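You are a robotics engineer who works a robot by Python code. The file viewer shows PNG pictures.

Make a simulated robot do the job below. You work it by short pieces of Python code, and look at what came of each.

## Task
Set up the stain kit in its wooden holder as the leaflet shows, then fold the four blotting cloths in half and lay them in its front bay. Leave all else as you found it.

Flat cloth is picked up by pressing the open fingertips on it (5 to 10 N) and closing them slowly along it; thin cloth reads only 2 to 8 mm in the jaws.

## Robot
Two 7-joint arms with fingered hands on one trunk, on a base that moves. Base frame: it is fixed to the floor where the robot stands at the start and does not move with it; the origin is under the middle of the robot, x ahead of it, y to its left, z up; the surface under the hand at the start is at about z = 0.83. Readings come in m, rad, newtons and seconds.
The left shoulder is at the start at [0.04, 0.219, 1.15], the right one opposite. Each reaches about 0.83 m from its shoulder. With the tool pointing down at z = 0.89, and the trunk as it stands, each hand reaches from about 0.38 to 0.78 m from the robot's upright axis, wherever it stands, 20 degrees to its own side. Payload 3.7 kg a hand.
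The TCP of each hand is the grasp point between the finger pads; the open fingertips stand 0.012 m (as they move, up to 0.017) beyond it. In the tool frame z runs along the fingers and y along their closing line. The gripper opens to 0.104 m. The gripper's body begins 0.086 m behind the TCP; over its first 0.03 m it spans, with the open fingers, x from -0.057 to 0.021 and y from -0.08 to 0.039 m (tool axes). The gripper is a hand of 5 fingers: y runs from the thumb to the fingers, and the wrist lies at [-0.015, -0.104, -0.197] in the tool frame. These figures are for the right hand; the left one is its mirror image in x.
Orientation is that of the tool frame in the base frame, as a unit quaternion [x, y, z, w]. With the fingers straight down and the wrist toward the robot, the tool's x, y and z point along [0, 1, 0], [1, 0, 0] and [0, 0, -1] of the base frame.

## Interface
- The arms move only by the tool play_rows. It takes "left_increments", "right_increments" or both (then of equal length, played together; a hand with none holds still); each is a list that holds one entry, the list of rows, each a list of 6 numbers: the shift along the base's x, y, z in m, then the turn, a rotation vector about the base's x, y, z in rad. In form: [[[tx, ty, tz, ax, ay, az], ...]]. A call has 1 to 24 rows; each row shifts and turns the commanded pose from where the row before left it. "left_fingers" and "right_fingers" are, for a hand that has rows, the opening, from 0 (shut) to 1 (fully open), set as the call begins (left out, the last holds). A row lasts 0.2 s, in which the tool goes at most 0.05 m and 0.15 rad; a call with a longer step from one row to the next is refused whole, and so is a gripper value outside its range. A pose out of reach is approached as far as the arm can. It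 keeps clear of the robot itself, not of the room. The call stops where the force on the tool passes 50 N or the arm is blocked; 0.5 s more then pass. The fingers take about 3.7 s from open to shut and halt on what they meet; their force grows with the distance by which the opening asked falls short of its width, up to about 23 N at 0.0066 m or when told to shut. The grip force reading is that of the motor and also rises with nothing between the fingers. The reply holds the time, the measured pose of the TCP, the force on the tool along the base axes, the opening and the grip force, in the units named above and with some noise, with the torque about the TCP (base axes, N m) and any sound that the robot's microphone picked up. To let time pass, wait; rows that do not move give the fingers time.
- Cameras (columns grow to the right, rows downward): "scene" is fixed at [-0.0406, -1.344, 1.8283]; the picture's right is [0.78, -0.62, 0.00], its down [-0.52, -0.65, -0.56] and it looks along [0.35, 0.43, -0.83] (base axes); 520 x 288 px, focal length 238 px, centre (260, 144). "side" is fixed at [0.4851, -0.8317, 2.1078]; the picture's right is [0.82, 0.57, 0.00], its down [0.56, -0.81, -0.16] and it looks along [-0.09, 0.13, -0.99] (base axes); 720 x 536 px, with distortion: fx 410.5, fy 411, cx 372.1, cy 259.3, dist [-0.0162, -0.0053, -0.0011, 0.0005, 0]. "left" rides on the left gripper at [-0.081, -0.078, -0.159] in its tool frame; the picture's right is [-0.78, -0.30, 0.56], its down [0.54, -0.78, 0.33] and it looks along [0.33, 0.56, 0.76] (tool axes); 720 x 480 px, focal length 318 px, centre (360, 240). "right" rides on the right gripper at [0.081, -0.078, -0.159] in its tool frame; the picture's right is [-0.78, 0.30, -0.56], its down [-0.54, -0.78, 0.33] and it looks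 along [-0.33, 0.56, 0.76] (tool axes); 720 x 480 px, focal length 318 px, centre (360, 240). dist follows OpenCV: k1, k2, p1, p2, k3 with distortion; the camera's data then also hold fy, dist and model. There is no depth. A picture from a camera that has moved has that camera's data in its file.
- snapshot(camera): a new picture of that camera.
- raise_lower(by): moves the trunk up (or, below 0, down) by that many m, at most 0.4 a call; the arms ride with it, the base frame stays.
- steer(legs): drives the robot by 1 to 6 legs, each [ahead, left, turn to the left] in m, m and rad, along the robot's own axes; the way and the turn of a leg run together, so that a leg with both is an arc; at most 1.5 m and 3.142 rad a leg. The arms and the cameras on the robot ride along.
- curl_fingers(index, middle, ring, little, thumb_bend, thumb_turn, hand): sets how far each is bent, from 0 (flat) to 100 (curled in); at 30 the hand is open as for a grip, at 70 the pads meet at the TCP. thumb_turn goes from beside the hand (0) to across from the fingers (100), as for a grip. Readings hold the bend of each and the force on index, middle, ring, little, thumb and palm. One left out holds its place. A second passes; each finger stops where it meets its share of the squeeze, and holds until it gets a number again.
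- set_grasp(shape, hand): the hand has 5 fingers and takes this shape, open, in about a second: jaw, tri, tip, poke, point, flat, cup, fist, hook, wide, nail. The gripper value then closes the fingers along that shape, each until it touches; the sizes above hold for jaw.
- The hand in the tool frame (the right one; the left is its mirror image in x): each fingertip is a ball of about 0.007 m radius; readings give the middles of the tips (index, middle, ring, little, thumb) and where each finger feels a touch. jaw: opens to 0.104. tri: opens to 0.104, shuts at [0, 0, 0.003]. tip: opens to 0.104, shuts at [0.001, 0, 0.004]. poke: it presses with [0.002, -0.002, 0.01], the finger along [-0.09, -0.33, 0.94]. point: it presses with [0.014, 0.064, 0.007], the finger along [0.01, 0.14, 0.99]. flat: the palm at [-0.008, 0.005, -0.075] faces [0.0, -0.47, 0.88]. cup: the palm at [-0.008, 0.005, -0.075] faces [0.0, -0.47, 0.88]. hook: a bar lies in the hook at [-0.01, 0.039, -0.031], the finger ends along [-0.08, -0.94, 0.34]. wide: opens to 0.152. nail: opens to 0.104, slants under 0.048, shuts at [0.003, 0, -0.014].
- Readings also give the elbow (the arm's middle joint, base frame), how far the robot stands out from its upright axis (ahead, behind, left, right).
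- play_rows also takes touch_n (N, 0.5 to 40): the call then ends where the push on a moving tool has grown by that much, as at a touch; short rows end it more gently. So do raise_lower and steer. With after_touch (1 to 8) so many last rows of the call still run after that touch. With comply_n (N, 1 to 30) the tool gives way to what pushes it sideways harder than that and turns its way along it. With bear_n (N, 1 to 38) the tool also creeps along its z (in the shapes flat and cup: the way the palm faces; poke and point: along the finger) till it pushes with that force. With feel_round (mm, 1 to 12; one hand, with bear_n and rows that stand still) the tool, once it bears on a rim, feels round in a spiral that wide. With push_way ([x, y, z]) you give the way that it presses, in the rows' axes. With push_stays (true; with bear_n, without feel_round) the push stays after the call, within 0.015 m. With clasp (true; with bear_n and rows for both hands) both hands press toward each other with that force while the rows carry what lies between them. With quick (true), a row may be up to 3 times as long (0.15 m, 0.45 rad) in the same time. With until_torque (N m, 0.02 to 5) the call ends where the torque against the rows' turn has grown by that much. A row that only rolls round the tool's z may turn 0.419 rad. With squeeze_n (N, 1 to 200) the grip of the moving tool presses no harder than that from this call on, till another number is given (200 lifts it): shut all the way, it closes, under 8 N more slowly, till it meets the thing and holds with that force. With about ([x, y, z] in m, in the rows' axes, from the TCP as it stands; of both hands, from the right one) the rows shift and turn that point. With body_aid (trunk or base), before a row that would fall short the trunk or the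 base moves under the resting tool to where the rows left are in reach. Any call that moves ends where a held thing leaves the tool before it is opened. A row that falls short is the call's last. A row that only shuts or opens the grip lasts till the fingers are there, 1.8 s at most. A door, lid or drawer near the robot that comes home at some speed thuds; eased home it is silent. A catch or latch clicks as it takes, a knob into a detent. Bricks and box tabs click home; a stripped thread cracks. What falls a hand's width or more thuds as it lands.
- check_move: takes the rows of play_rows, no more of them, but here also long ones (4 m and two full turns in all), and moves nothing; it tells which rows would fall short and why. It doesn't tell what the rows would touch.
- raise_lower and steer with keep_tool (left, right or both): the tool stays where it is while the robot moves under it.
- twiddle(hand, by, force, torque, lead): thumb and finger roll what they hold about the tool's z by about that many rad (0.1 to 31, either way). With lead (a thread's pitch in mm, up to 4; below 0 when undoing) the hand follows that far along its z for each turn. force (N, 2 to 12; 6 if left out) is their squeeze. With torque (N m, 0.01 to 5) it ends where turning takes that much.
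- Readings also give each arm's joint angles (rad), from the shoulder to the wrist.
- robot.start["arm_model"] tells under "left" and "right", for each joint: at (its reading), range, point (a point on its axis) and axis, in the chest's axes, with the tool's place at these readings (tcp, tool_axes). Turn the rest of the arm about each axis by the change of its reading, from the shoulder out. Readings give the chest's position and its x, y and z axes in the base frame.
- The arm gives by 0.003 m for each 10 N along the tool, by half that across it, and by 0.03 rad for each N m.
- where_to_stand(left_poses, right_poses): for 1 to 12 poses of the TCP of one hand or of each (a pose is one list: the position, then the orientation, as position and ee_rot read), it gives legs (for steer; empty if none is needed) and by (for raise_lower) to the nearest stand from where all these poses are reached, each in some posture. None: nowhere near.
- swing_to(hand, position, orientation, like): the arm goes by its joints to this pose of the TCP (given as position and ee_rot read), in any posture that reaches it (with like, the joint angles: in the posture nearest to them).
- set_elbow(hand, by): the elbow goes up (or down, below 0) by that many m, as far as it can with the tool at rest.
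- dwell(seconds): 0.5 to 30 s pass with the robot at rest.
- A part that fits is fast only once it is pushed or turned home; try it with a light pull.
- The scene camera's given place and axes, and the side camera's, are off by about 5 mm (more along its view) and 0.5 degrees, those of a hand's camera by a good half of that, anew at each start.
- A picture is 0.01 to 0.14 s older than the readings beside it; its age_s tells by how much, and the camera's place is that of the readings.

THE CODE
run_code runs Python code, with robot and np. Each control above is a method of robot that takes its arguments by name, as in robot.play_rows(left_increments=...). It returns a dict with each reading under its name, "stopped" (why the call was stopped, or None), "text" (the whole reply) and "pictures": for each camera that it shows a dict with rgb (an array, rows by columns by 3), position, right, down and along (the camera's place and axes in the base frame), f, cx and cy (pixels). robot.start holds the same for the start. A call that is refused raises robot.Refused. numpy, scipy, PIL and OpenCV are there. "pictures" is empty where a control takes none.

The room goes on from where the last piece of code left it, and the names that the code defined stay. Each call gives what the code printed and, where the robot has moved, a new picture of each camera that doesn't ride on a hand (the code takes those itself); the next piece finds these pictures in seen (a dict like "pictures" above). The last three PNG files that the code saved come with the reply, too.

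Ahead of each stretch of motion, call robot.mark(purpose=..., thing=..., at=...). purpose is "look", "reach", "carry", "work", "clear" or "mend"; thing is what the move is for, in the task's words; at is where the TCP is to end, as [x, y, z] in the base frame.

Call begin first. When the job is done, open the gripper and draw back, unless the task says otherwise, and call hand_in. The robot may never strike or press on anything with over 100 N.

Request:
begin()

```text
The code runs in /workdir/runs/start0.
time: 0.0
left_position: [0.4823, -0.1023, 1.0426]
left_ee_rot: [0.707, 0.707, -0.002, 0.001]
left_wrist_force: [0.0, 0.0, 0.0]
left_wrist_torque: [0.0, 0.0, 0.0]
left_grip_width: 0.1036
left_grip_force: 0.0
left_shape: jaw
left_bend: [30.0, 30.0, 30.0, 30.0, 30.0, 97.0]
left_finger forces: [0.0, 0.1, 0.1, 0.0, 0.0, 0.1]
left_fingertips: [[-0.0065, 0.058, 0.0032], [0.0108, 0.0586, 0.0045], [0.0273, 0.0603, 0.0], [0.0425, 0.0566, -0.0191], [-0.0001, -0.0589, 0.0024]]
left_joint angles: [1.765, 0.024, -1.491, 1.56, -2.023, 1.623, -1.635]
left_elbow: [0.3512, 0.207, 1.2122]
right_position: [0.1548, -0.5675, 1.0881]
right_ee_rot: [0.709, 0.705, 0.004, -0.003]
right_wrist_force: [0.0, 0.0, 0.0]
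right_wrist_torque: [0.0, 0.0, 0.0]
right_grip_width: 0.1036
right_grip_force: 0.1
right_shape: jaw
right_bend: [30.0, 30.0, 30.0, 30.0, 30.0, 97.0]
right_finger forces: [0.0, 0.1, 0.0, 0.1, 0.0, 0.0]
right_fingertips: [[0.006, 0.0578, 0.0024], [-0.011, 0.0588, 0.0042], [-0.0285, 0.0592, 0.0], [-0.0424, 0.0568, -0.0194], [0.0, -0.0586, 0.0021]]
right_joint angles: [2.452, 0.391, 1.3, 1.904, 1.306, 1.67, 0.813]
right_elbow: [0.218, -0.3579, 1.374]
trunk travel left (down, up): [-0.387, 0.085]
robot x, y, heading: [0.0003, -0.003, 0.001]
stands out: [0.56, 0.35, 0.28, 0.64]
chest position: [0.0015, -0.0025, 1.1492]
chest axes: [[1.0, 0.0, -0.0015], [0.0, 1.0, 0.0022], [0.0015, -0.0022, 1.0]]
at 0 s; pictures: scene, side
```

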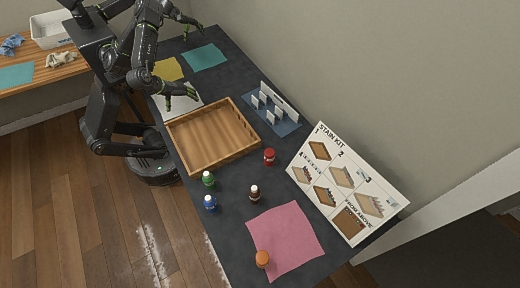

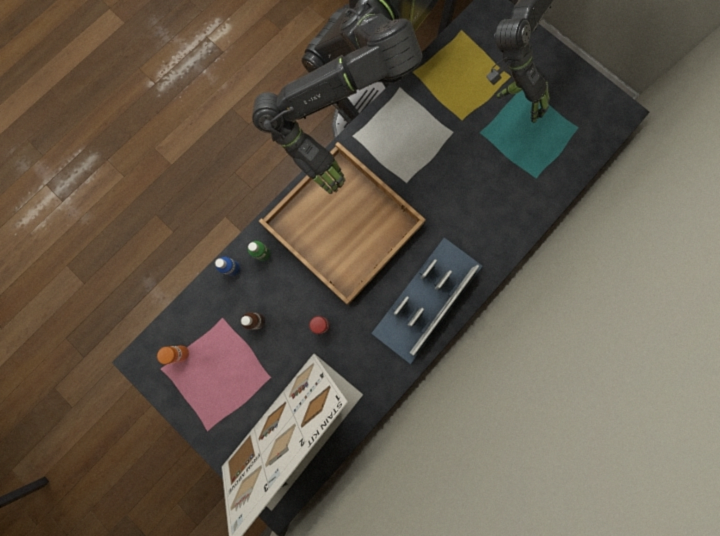

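```python
from PIL import Image
import cv2, os
print(robot.start.keys())
print(robot.start['arm_model'])
P={}
for c in ['scene','side','left','right']:
    r=robot.snapshot(camera=c)
    p=r['pictures'][c]; P[c]=p
    print(c,{k:v for k,v in p.items() if k!='rgb'})
def sv(a,name,s=1,box=None):
    im=Image.fromarray(np.asarray(a).astype(np.uint8))
    if box: im=im.crop(box)
    if s!=1: im=im.resize((int(im.width*s),int(im.height*s)),Image.LANCZOS)
    im.save(name)
sv(P['left']['rgb'],'l.png',1.5); sv(P['right']['rgb'],'r.png',1.5); sv(P['scene']['rgb'],'s.png',6,(270,110,420,260))
print(os.getcwd())
```

```text
dict_keys(['stopped', 'text', 'time', 'left_position', 'left_ee_rot', 'left_wrist_force', 'left_wrist_torque', 'left_grip_width', 'left_grip_force', 'left_shape', 'left_bend', 'left_finger forces', 'left_fingertips', 'left_joint angles', 'left_elbow', 'right_position', 'right_ee_rot', 'right_wrist_force', 'right_wrist_torque', 'right_grip_width', 'right_grip_force', 'right_shape', 'right_bend', 'right_finger forces', 'right_fingertips', 'right_joint angles', 'right_elbow', 'trunk travel left (down, up)', 'robot x, y, heading', 'stands out', 'chest position', 'chest axes', 'pictures', 'arm_model'])
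{'left': {'at': [1.76435, 0.02496, -1.49051, 1.56015, -2.02319, 1.62281, -1.6352], 'range': [[-1.15192, 2.96706], [-0.40143, 2.56563], [-2.56563, 2.56563], [0.03491, 2.51327], [-2.86234, 2.86234], [-2.00713, 2.00713], [-3.00197, 3.00197]], 'point': [[0.0383, 0.1532, 0.0003], [0.0383, 0.2217, 0.0002], [0.1317, 0.2241, 0.0186], [0.3496, 0.2098, 0.0633], [0.371, 0.1172, 0.0754], [0.3749, -0.0811, 0.0928], [0.408, -0.0814, 0.0489]], 'axis': [[0.0, -1.0, 0.0022], [-0.1937, 0.0022, 0.9811], [-0.9807, -0.0254, -0.1936], [0.1951, -0.0823, -0.9773], [-0.0193, 0.996, -0.0877], [0.7966, 0.0684, 0.6006], [-0.6023, 0.0064, 0.7982]], 'slides': [False, False, False, False, False, False, False], 'tcp': [0.4794, -0.0976, -0.1042], 'tool_axes': [[0.0006, 1.0, -0.0075], [1.0, -0.0006, 0.0006], [0.0006, -0.0075, -1.0]]}, 'right': {'at': [2.45184, 0.39043, 1.29975, 1.90328, 1.3062, 1.66941, 0.81297], 'range': [[-1.15192, 2.96706], [-0.40143, 2.56563], [-2.56563, 2.56563], [0.03491, 2.51327], [-2.86234, 2.86234], [-2.00713, 2.00713], [-3.00197, 3.00197]], 'point': [[0.0383, -0.1481, 0.001], [0.0383, -0.2166, 0.0011], [0.0942, -0.2527, 0.0692], [0.2159, -0.3547, 0.2257], [0.1672, -0.435, 0.2068], [0.0462, -0.5781, 0.1394], [0.0795, -0.578, 0.0956]], 'axis': [[0.0, -1.0, 0.0022], [0.7723, -0.0014, -0.6352], [0.5874, -0.3791, 0.715], [0.6793, -0.2492, -0.6902], [-0.6075, -0.7186, -0.3385], [0.575, -0.6918, 0.4368], [0.6052, 0.0004, -0.7961]], 'slides': [False, False, False, False, False, False, False], 'tcp': [0.1516, -0.5627, -0.0573], 'tool_axes': [[0.0046, 1.0, 0.004], [1.0, -0.0047, 0.0043], [0.0043, 0.004, -1.0]]}}
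scene {'position': array([-0.0406, -1.344 ,  1.8283]), 'right': array([ 0.7809, -0.6246,  0.    ]), 'down': array([-0.5188, -0.6486, -0.557 ]), 'along': array([ 0.3479,  0.435 , -0.8305]), 'f': 237.9, 'cx': 260.0, 'cy': 144.0, 'age_s': 0.082}
side {'position': array([ 0.4851, -0.8317,  2.1078]), 'right': array([0.8227, 0.5685, 0.    ]), 'down': array([ 0.5613, -0.8122, -0.1592]), 'along': array([-0.0905,  0.131 , -0.9872]), 'f': 410.5, 'cx': 372.1, 'cy': 259.3, 'fy': 411.0, 'dist': array([-0.0162, -0.0053, -0.0011,  0.0005,  0.    ]), 'model': 'radial', 'age_s': 0.07}
left {'position': array([ 0.4046, -0.1833,  1.201 ]), 'right': array([-0.2971, -0.7784, -0.553 ]), 'down': array([-0.7777,  0.5334, -0.3329]), 'along': array([ 0.5541,  0.3311, -0.7638]), 'f': 317.7, 'cx': 360.0, 'cy': 240.0, 'age_s': 0.027}
right {'position': array([ 0.0769, -0.4884,  1.2482]), 'right': array([ 0.2921, -0.7814,  0.5515]), 'down': array([-0.7783, -0.5293, -0.3377]), 'along': array([ 0.5557, -0.3306, -0.7628]), 'f': 317.7, 'cx': 360.0, 'cy': 240.0, 'age_s': 0.029}
/workdir/runs/start0
at 0 s; pictures: l.png, r.png, s.png
```

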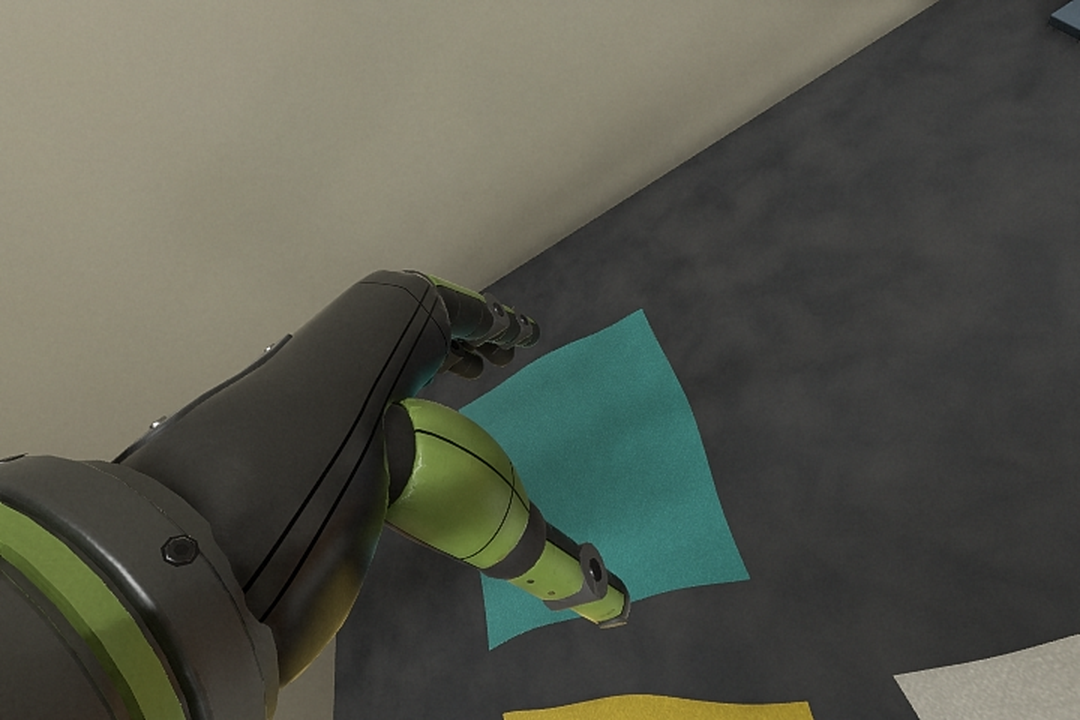

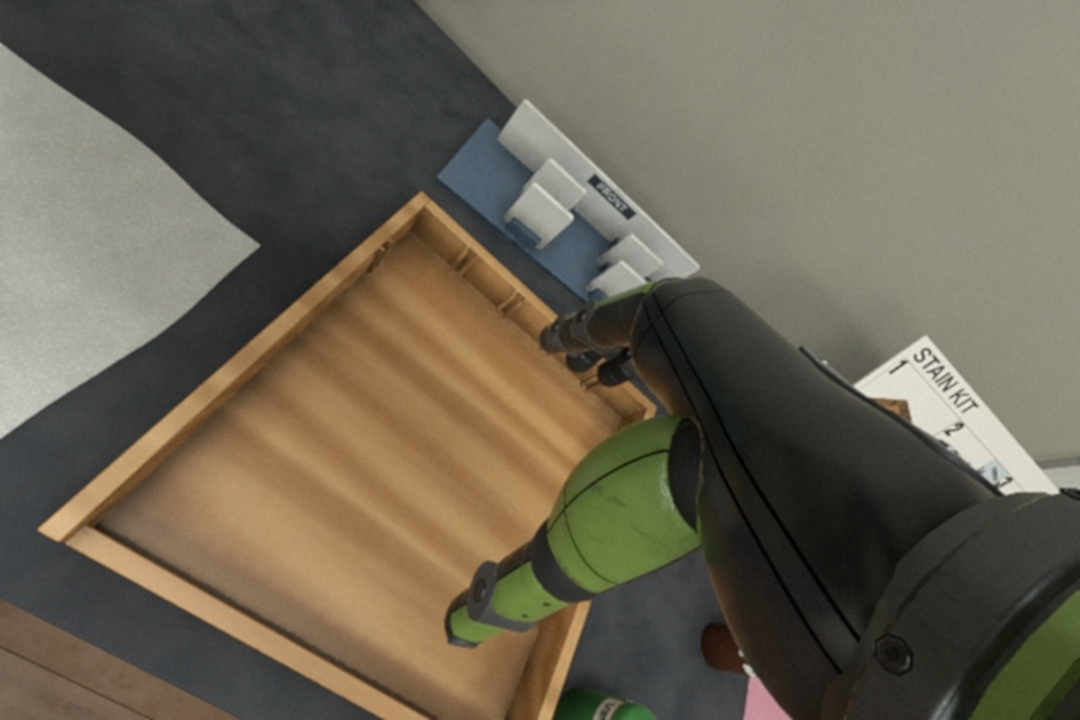

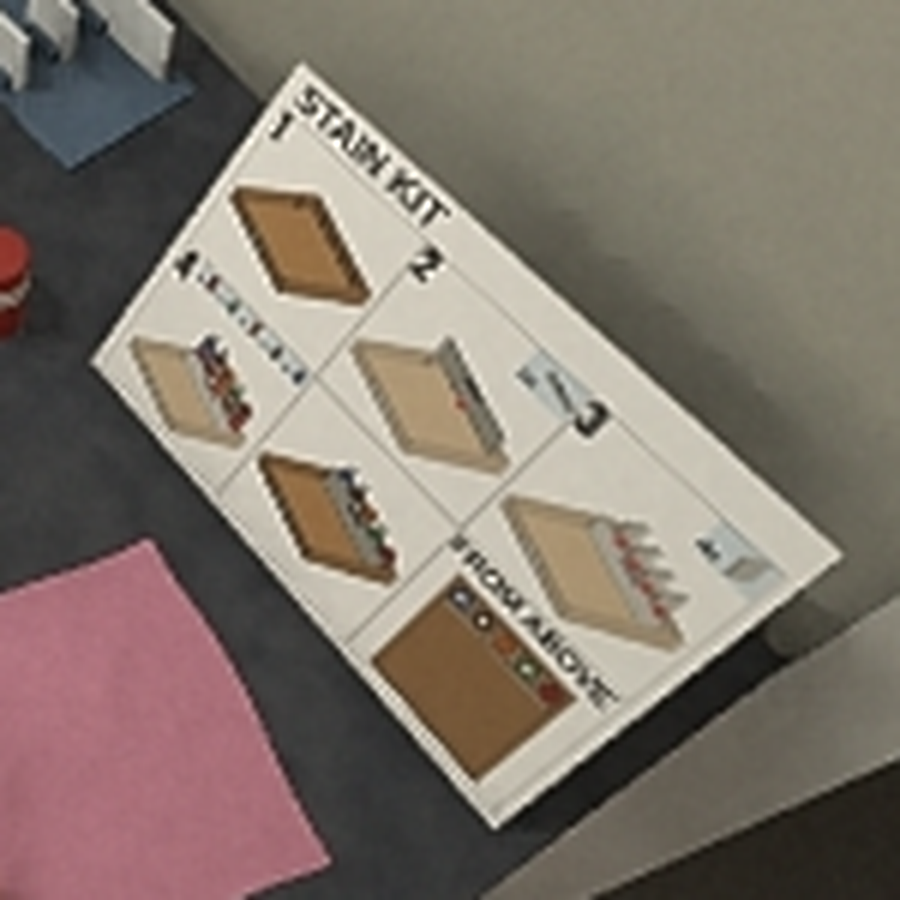

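```python
from scipy.spatial.transform import Rotation as Rot
def snap(c,n=1):
    acc=None
    for i in range(n):
        p=robot.snapshot(camera=c)['pictures'][c]
        acc=p['rgb'].astype(np.float32) if acc is None else acc+p['rgb']
    p=dict(p); p['rgb']=acc/n
    return p
def proj(p,X):
    X=np.asarray(X,float); d=X-p['position']
    z=d@p['along']; x=d@p['right']/z; y=d@p['down']/z
    if 'dist' in p:
        k1,k2,p1,p2,k3=p['dist']; r2=x*x+y*y; k=1+k1*r2+k2*r2**2+k3*r2**3
        x,y=x*k+2*p1*x*y+p2*(r2+2*x*x), y*k+p1*(r2+2*y*y)+2*p2*x*y
    return np.stack([p['cx']+p['f']*x,p['cy']+p.get('fy',p['f'])*y],-1)
def ray(p,u,v):
    x=(u-p['cx'])/p['f']; y=(v-p['cy'])/p.get('fy',p['f'])
    if 'dist' in p:
        q=cv2.undistortPoints(np.array([[[x,y]]],float),np.eye(3),np.array(p['dist']))[0,0]; x,y=q
    d=p['along']+x*p['right']+y*p['down']
    return d/np.linalg.norm(d)
def onz(p,u,v,z):
    d=ray(p,u,v); return p['position']+d*(z-p['position'][2])/d[2]
def tri(obs):
    A=np.zeros((3,3)); b=np.zeros(3)
    for p,u,v in obs:
        d=ray(p,u,v); M=np.eye(3)-np.outer(d,d); A+=M; b+=M@p['position']
    X=np.linalg.solve(A,b)
    return X,[np.round(proj(p,X)-[u,v],1) for p,u,v in obs]
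def ortho(p,z,x0,x1,y0,y1,res=0.001,grid=0.05,name=None):
    # picture: up = +x, left = +y
    xs=np.arange(x1,x0,-res); ys=np.arange(y1,y0,-res)
    X,Y=np.meshgrid(xs,ys,indexing='ij')
    uv=proj(p,np.stack([X,Y,np.full_like(X,z)],-1)).astype(np.float32)
    im=cv2.remap(np.asarray(p['rgb'],np.float32),uv[...,0],uv[...,1],cv2.INTER_CUBIC)
    im=np.ascontiguousarray(np.clip(im,0,255).astype(np.uint8))
    if grid:
        ov=im.copy()
        for x in np.arange(np.ceil(x0/grid)*grid,x1,grid):
            r=int(round((x1-x)/res)); cv2.line(ov,(0,r),(im.shape[1],r),(255,255,0),1); cv2.putText(im,'%.2f'%x,(2,r-2),0,0.4,(255,255,255),1); cv2.putText(ov,'%.2f'%x,(2,r-2),0,0.4,(255,255,255),1)
        for y in np.arange(np.ceil(y0/grid)*grid,y1,grid):
            c=int(round((y1-y)/res)); cv2.line(ov,(c,0),(c,im.shape[0]),(255,255,0),1); cv2.putText(im,'%.2f'%y,(c+2,12),0,0.4,(255,255,255),1); cv2.putText(ov,'%.2f'%y,(c+2,12),0,0.4,(255,255,255),1)
        im=cv2.addWeighted(im,0.75,ov,0.25,0)
    if name: Image.fromarray(im).save(name)
    return im
S0={c:snap(c,12) for c in ['scene','side','left','right']}
ortho(S0['side'],0.83,0.0,0.9,-1.6,0.2,0.0012,0.1,'o.png')
sv(S0['side']['rgb'],'a.png',6,(210,345,370,536))
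sv(S0['side']['rgb'],'b.png',5,(250,130,500,370))
```

```text
at 0 s; pictures: o.png, a.png, b.png
```

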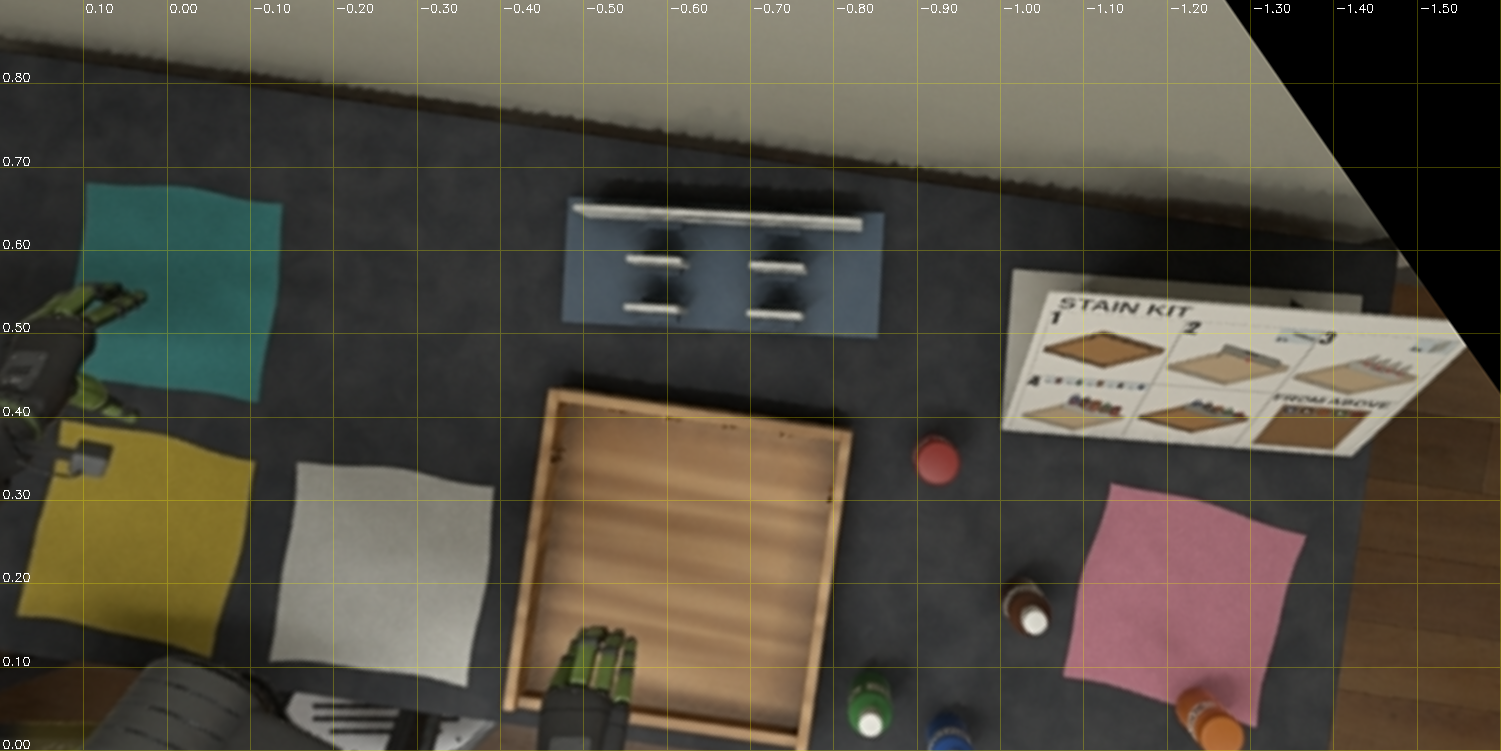

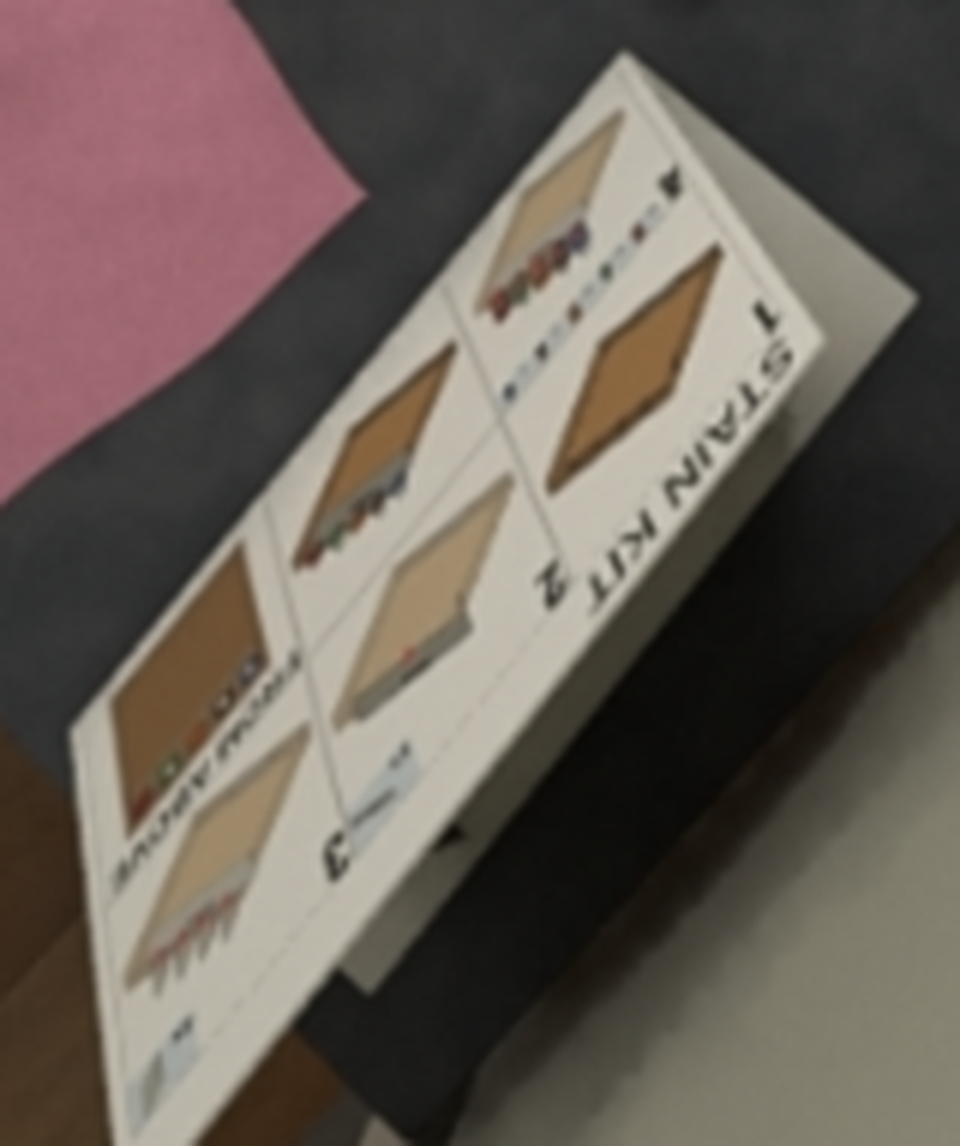

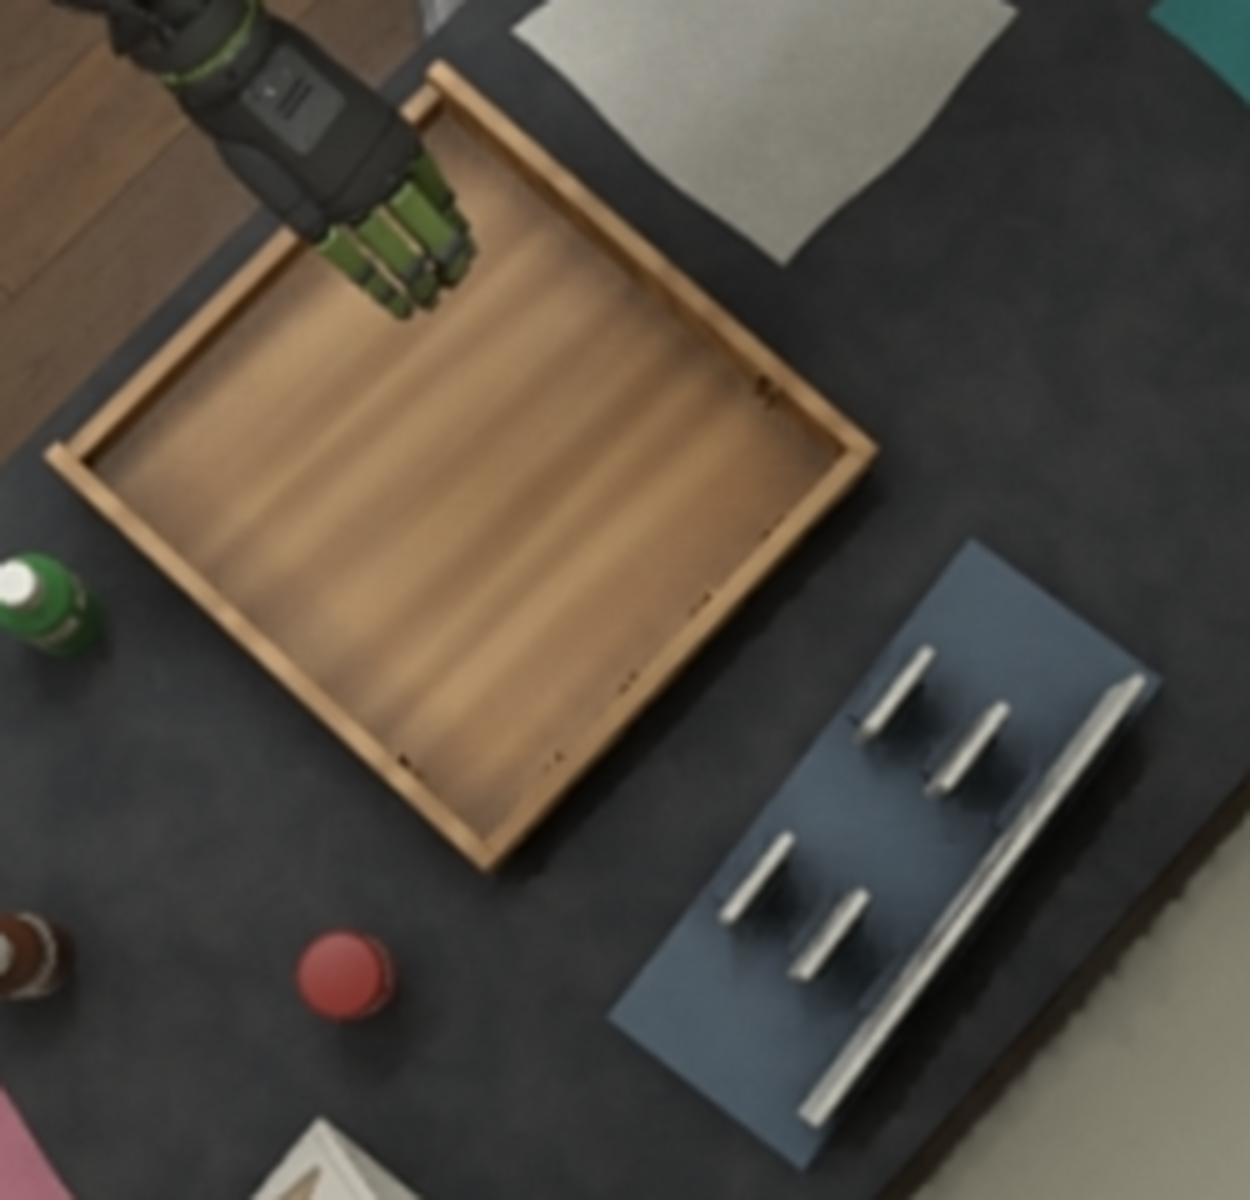

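```python
ortho(S0['scene'],0.83,-0.3,0.9,-1.6,0.4,0.0014,0.1,'o.png')
sv(S0['scene']['rgb'],'a.png',4,(50,0,330,288))
sv(S0['side']['rgb'],'b.png',3,(240,0,680,240))
```

```text
at 0 s; pictures: o.png, a.png, b.png
```

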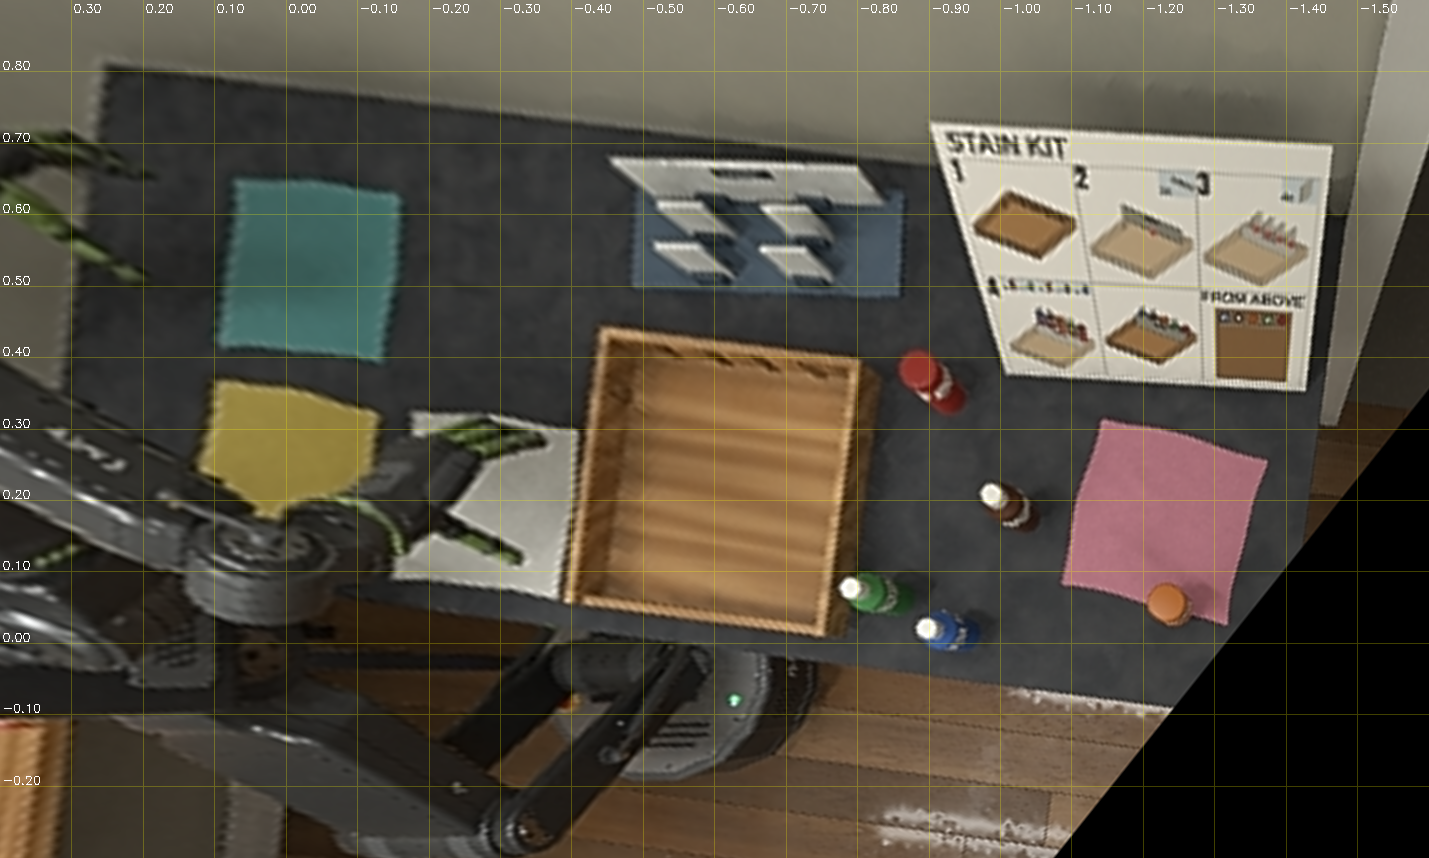

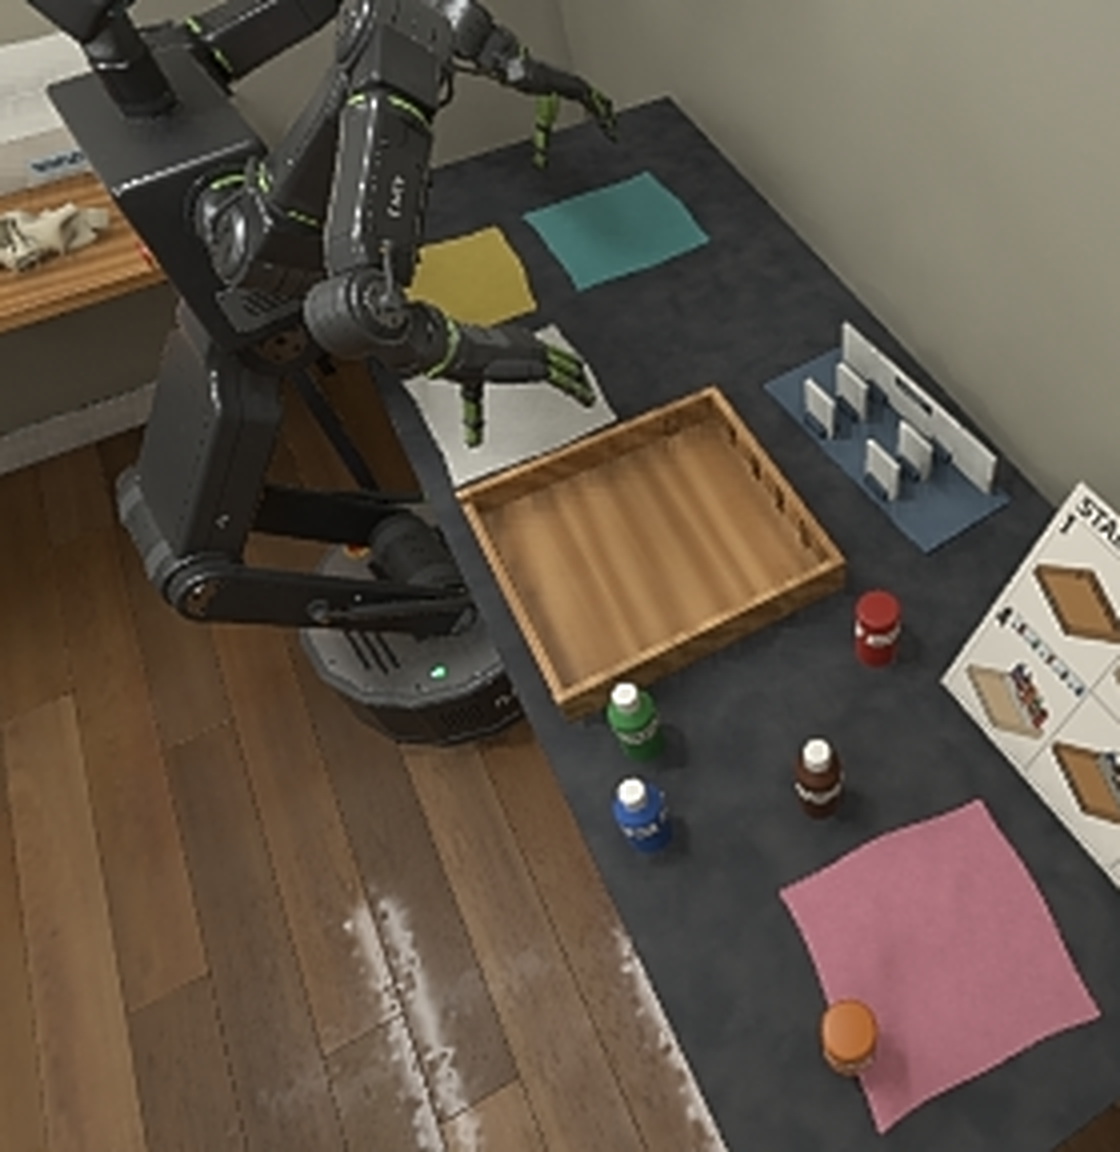

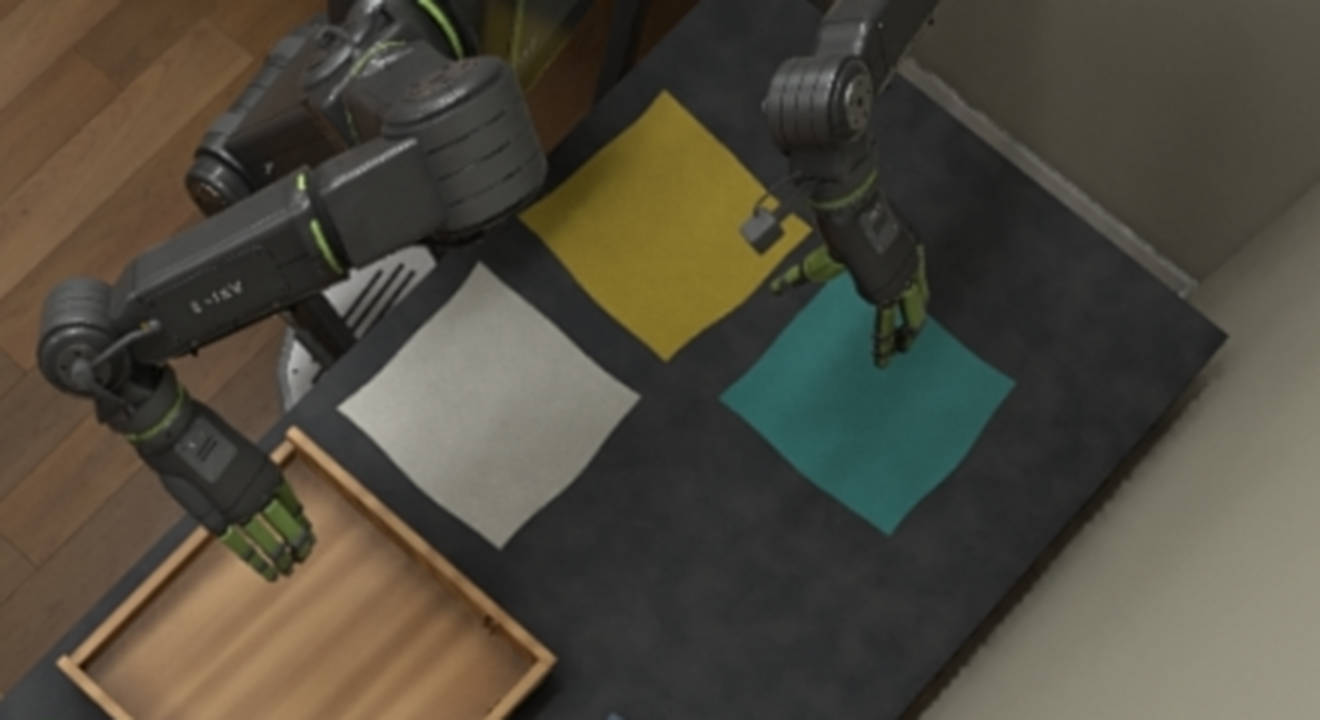

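```python
S1=snap('scene',40); 
src=np.float32([[270+303/6,110+62/6],[270+843/6,110+553/6],[270+495/6,110+828/6],[270+92/6,110+362/6]])-0.5
dst=np.float32([[0,0],[1400,0],[1400,1000],[0,1000]])
H=cv2.getPerspectiveTransform(src,dst)
im=cv2.warpPerspective(S1['rgb'],H,(1400,1000),flags=cv2.INTER_LANCZOS4)
Image.fromarray(np.clip(im,0,255).astype(np.uint8)).save('a.png')
sv(S0['right']['rgb'],'b.png',5,(230,50,480,300))
sv(S1['rgb'],'c.png',8,(160,70,310,230))
```

```text
at 0 s; pictures: a.png, b.png, c.png
```

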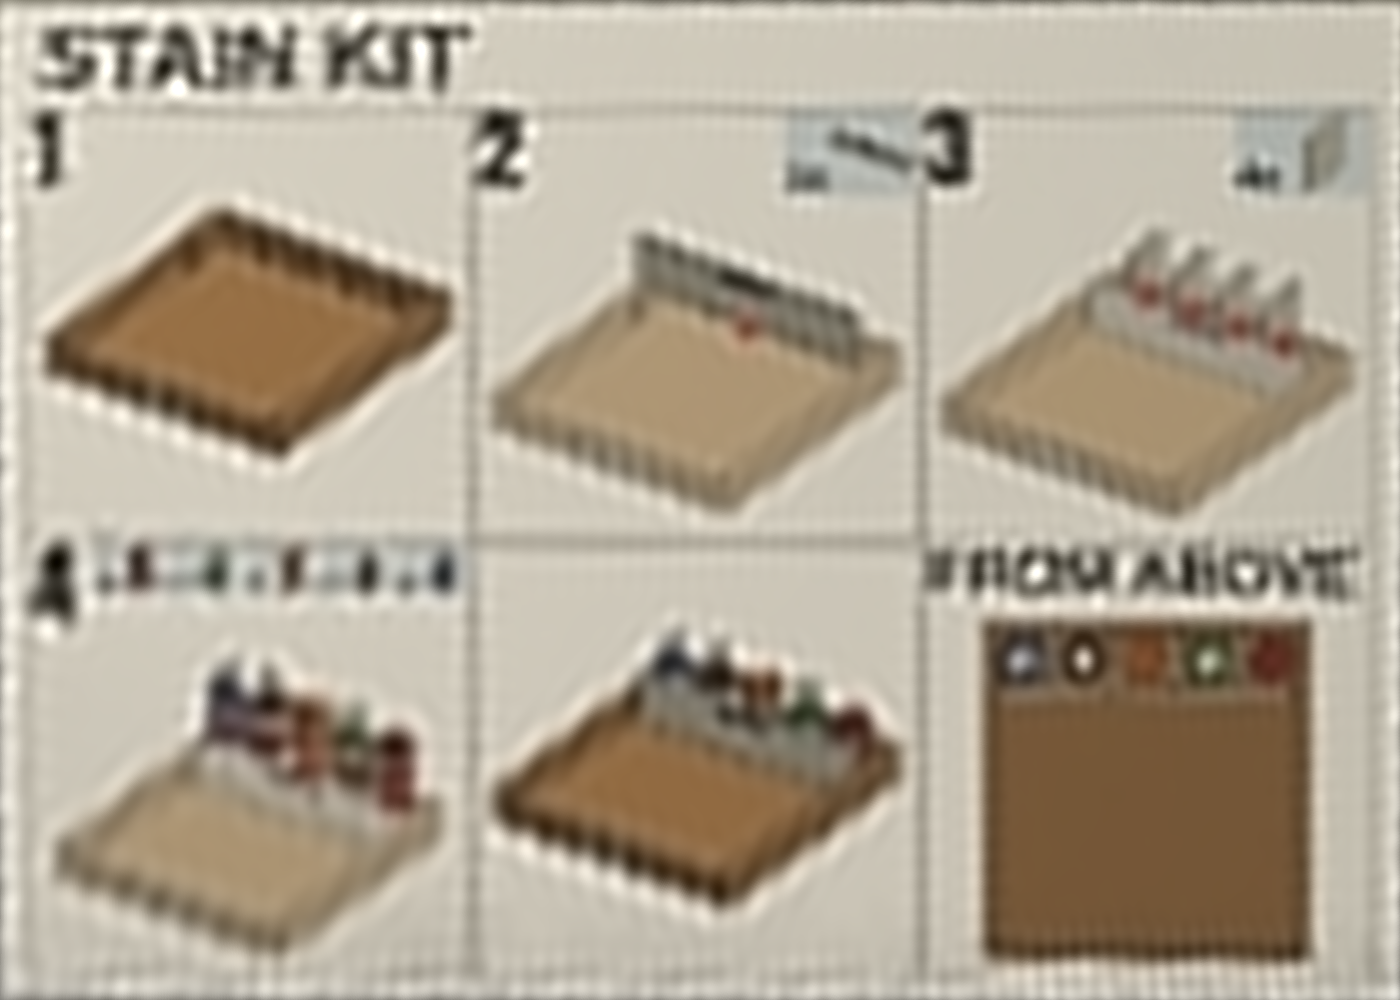

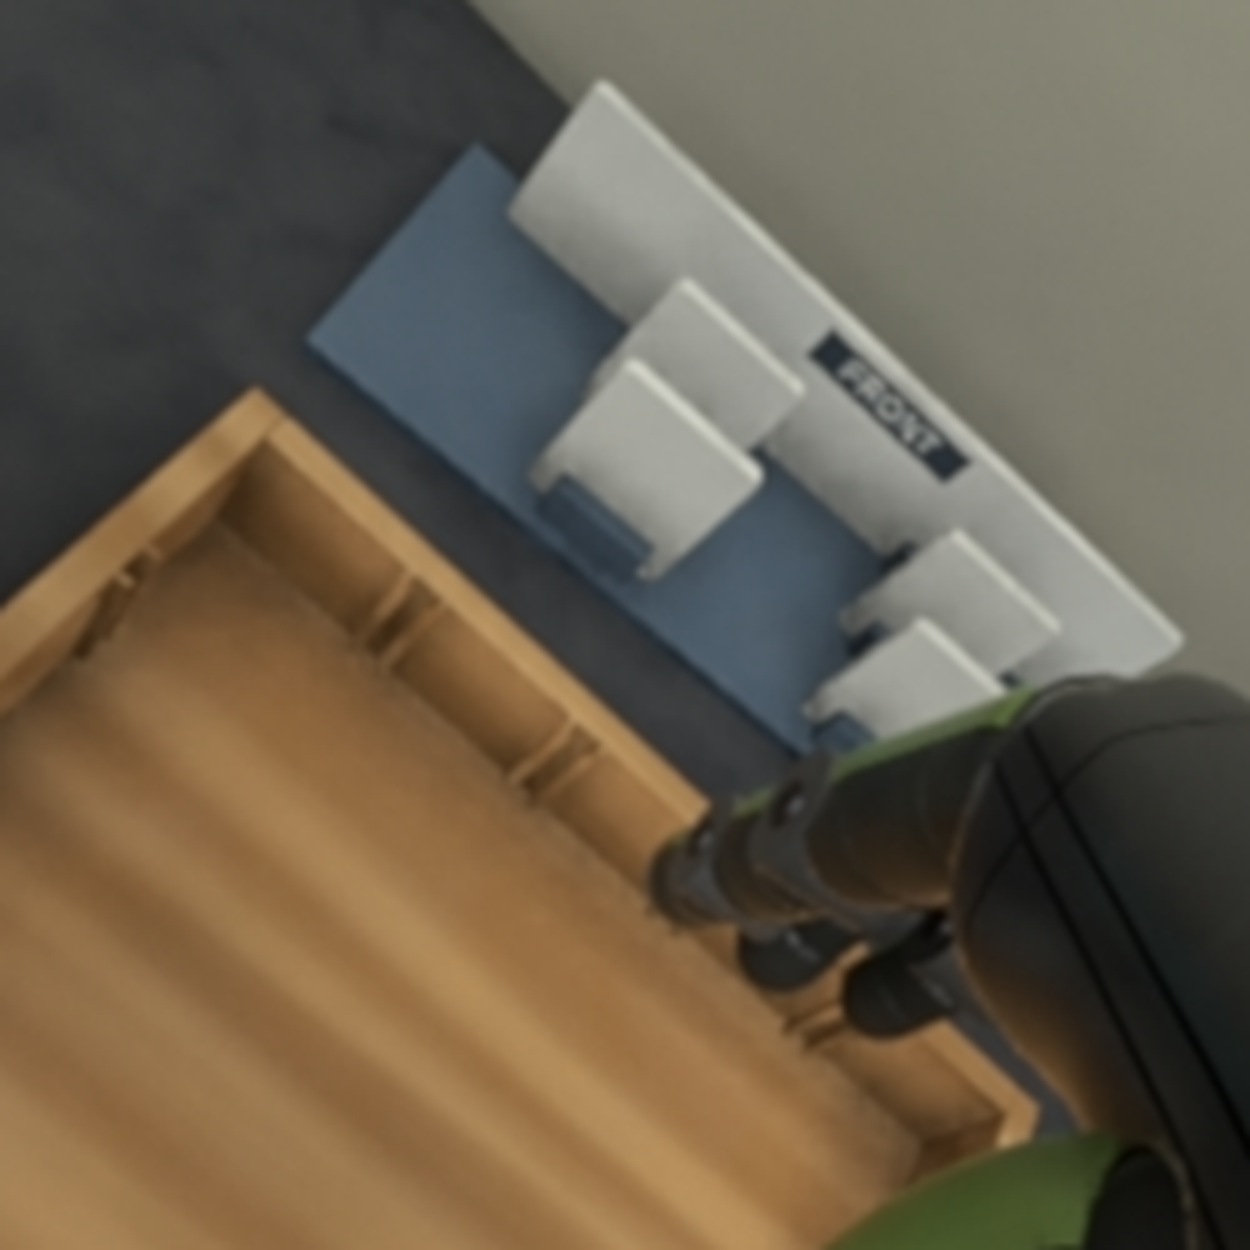

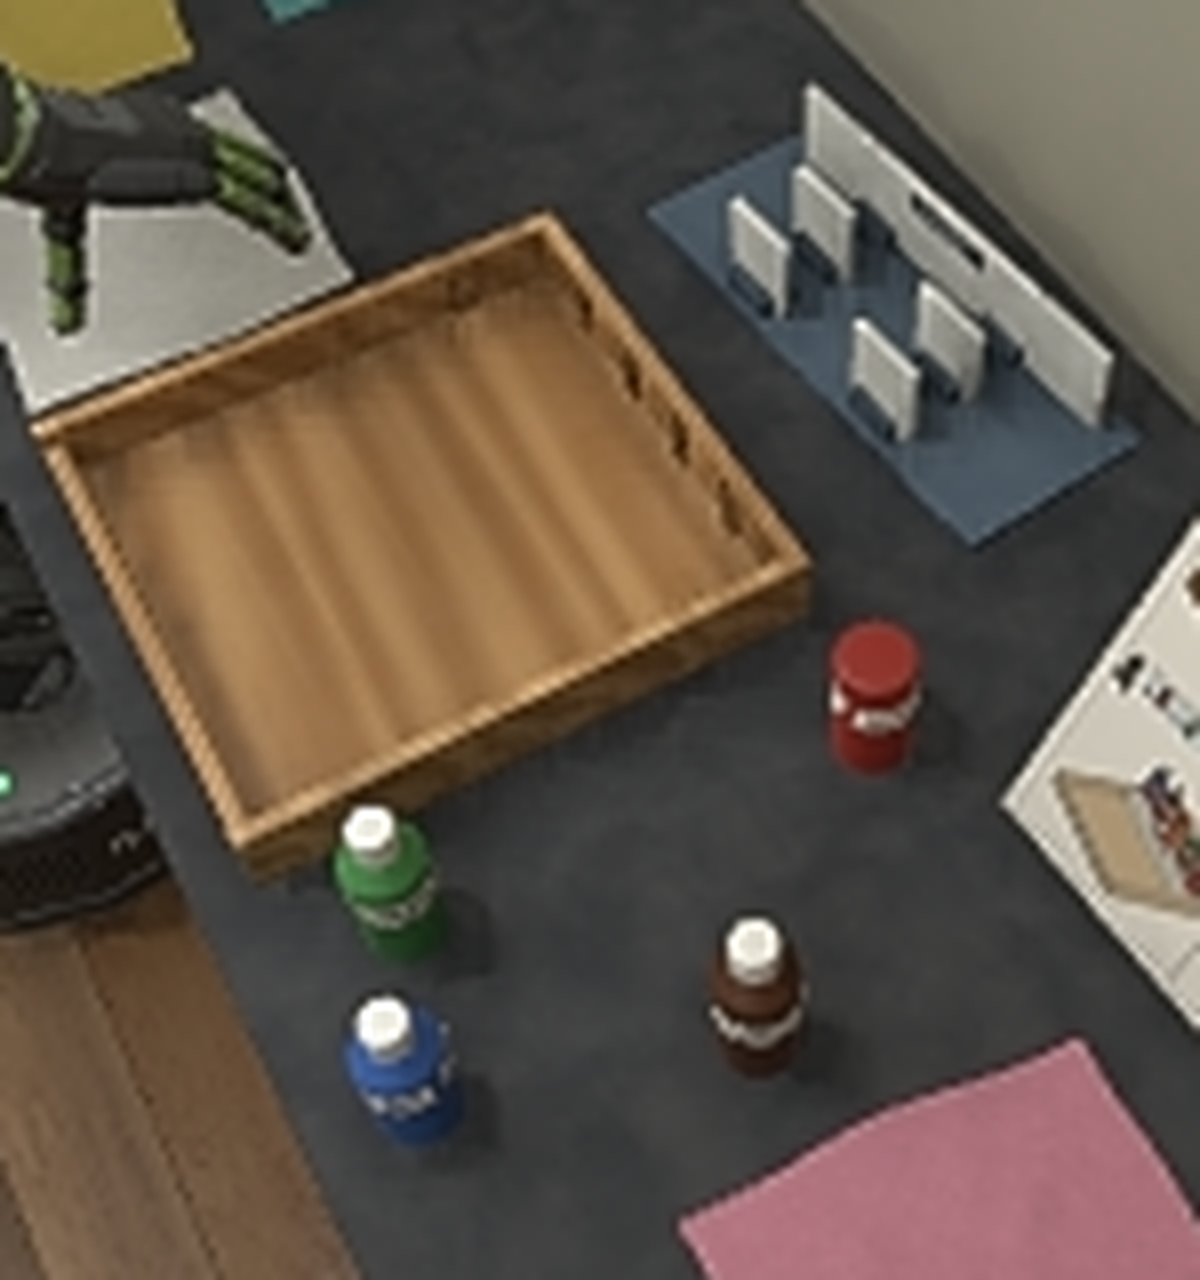

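```python
S0['scene']=S1
def ortho(p,z,x0,x1,y0,y1,res=0.001,grid=0.05,name=None,T=None):
    xs=np.arange(x1,x0,-res); ys=np.arange(y1,y0,-res)
    X,Y=np.meshgrid(xs,ys,indexing='ij')
    W=np.stack([X,Y,np.full_like(X,z)],-1)
    if T is not None: W=T(W)
    uv=(proj(p,W)-0.5).astype(np.float32)
    bad=((W-p['position'])@p['along'])<0.01
    uv[bad]=-100
    im=cv2.remap(np.asarray(p['rgb'],np.float32),uv[...,0],uv[...,1],cv2.INTER_CUBIC)
    im=np.ascontiguousarray(np.clip(im,0,255).astype(np.uint8))
    if grid:
        ov=im.copy()
        for x in np.arange(np.ceil(x0/grid)*grid,x1,grid):
            r=int(round((x1-x)/res)); cv2.line(ov,(0,r),(im.shape[1],r),(255,255,0),1)
            for I in (im,ov): cv2.putText(I,'%.2f'%x,(2,r-2),0,0.4,(255,255,255),1)
        for y in np.arange(np.ceil(y0/grid)*grid,y1,grid):
            c=int(round((y1-y)/res)); cv2.line(ov,(c,0),(c,im.shape[0]),(255,255,0),1)
            for I in (im,ov): cv2.putText(I,'%.2f'%y,(c+2,12),0,0.4,(255,255,255),1)
        im=cv2.addWeighted(im,0.75,ov,0.25,0)
    if name: Image.fromarray(im).save(name)
    return im
# rough picks
G={'tealFL':dict(side=(520,87)),
'tealFR':dict(side=(480.3,133),scene=(195,72.7),left=(500,386)),
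'tealBR':dict(side=(536.3,178.5),scene=(227.5,60),left=(428.3,206)),
'tealBL':dict(side=(578.7,127.7),scene=(212,43.3)),
'tealFL':dict(scene=(181,54),left=(326,433.5)),
'yelBR':dict(side=(462.3,120.5),scene=(184,76.7),left=(539,467.5)),
'yelBL':dict(side=(510.5,76.7),scene=(174.5,56.7),left=(335,475)),
'whBL':dict(side=(453.6,132.3),scene=(188.3,80.7),left=(595.7,450)),
'whBR':dict(side=(406.7,183.3),scene=(204.4,104.5),right=(174,163.3)),
'hBL':dict(side=(426,219.6),scene=(228.5,96.25),right=(281.5,126.8)),
'hBR':dict(side=(347.8,304.6),scene=(261.5,140.25),right=(438,272)),
'hFR':dict(side=(258.8,220.6),scene=(189.75,176.5)),
'hFL':dict(side=(337.8,141.6),scene=(163.75,123.75),right=(25,353)),
'mFL':dict(side=(444.4,237.4),scene=(240.75,96.5),right=(291,117.8),left=(700,10)),
'mFR':dict(side=(371.6,333.4),scene=(281.9,138.1)),
'mBR':dict(side=(411,364.4),scene=(302.5,124.6)),
'mBL':dict(side=(483,266.4),right=(325.4,78.4)),
'pkBL':dict(side=(271.4,377.3),scene=(295,199.75)),
'pkFL':dict(side=(223,318),scene=(244.75,222.9)),
'pkBR':dict(side=(207,430),scene=(325,253.4)),
'pkFR':dict(side=(160.5,366),scene=(270.7,283.4)),
'tabBL':dict(side=(649.7,112),scene=(217.5,24)),
'lfBL':dict(side=(314.3,353.2),scene=(285.3,170.3)),
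'lfTL':dict(side=(347.8,400.7),scene=(320.5,120.3)),
'lfBR':dict(side=(221.5,465.5),scene=(352.5,248)),
}
def montage(items,name,h=9,s=10,cols=8):
    tiles=[]
    for lab,p,u,v in items:
        M=np.float32([[1/s,0,u-h-0.5+0.5/s],[0,1/s,v-h-0.5+0.5/s]])
        t=cv2.warpAffine(np.asarray(p['rgb'],np.float32),M,(2*h*s,2*h*s),flags=cv2.INTER_CUBIC|cv2.WARP_INVERSE_MAP)
        t=np.ascontiguousarray(np.clip(t*1.3,0,255).astype(np.uint8))
        c=h*s
        cv2.circle(t,(c,c),2,(255,0,0),-1)
        cv2.putText(t,lab,(2,12),0,0.45,(255,255,0),1)
        cv2.rectangle(t,(0,0),(2*c-1,2*c-1),(0,0,0),1)
        tiles.append(t)
    while len(tiles)%cols: tiles.append(np.zeros_like(tiles[0]))
    Image.fromarray(np.vstack([np.hstack(tiles[i:i+cols]) for i in range(0,len(tiles),cols)])).save(name)
it=[(k+' '+c,S0[c],*uv) for k,d in G.items() for c,uv in d.items()]
print(len(it))
montage(it[:32],'a.png'); montage(it[32:],'b.png')
```

```text
59
at 0 s; pictures: a.png, b.png
```

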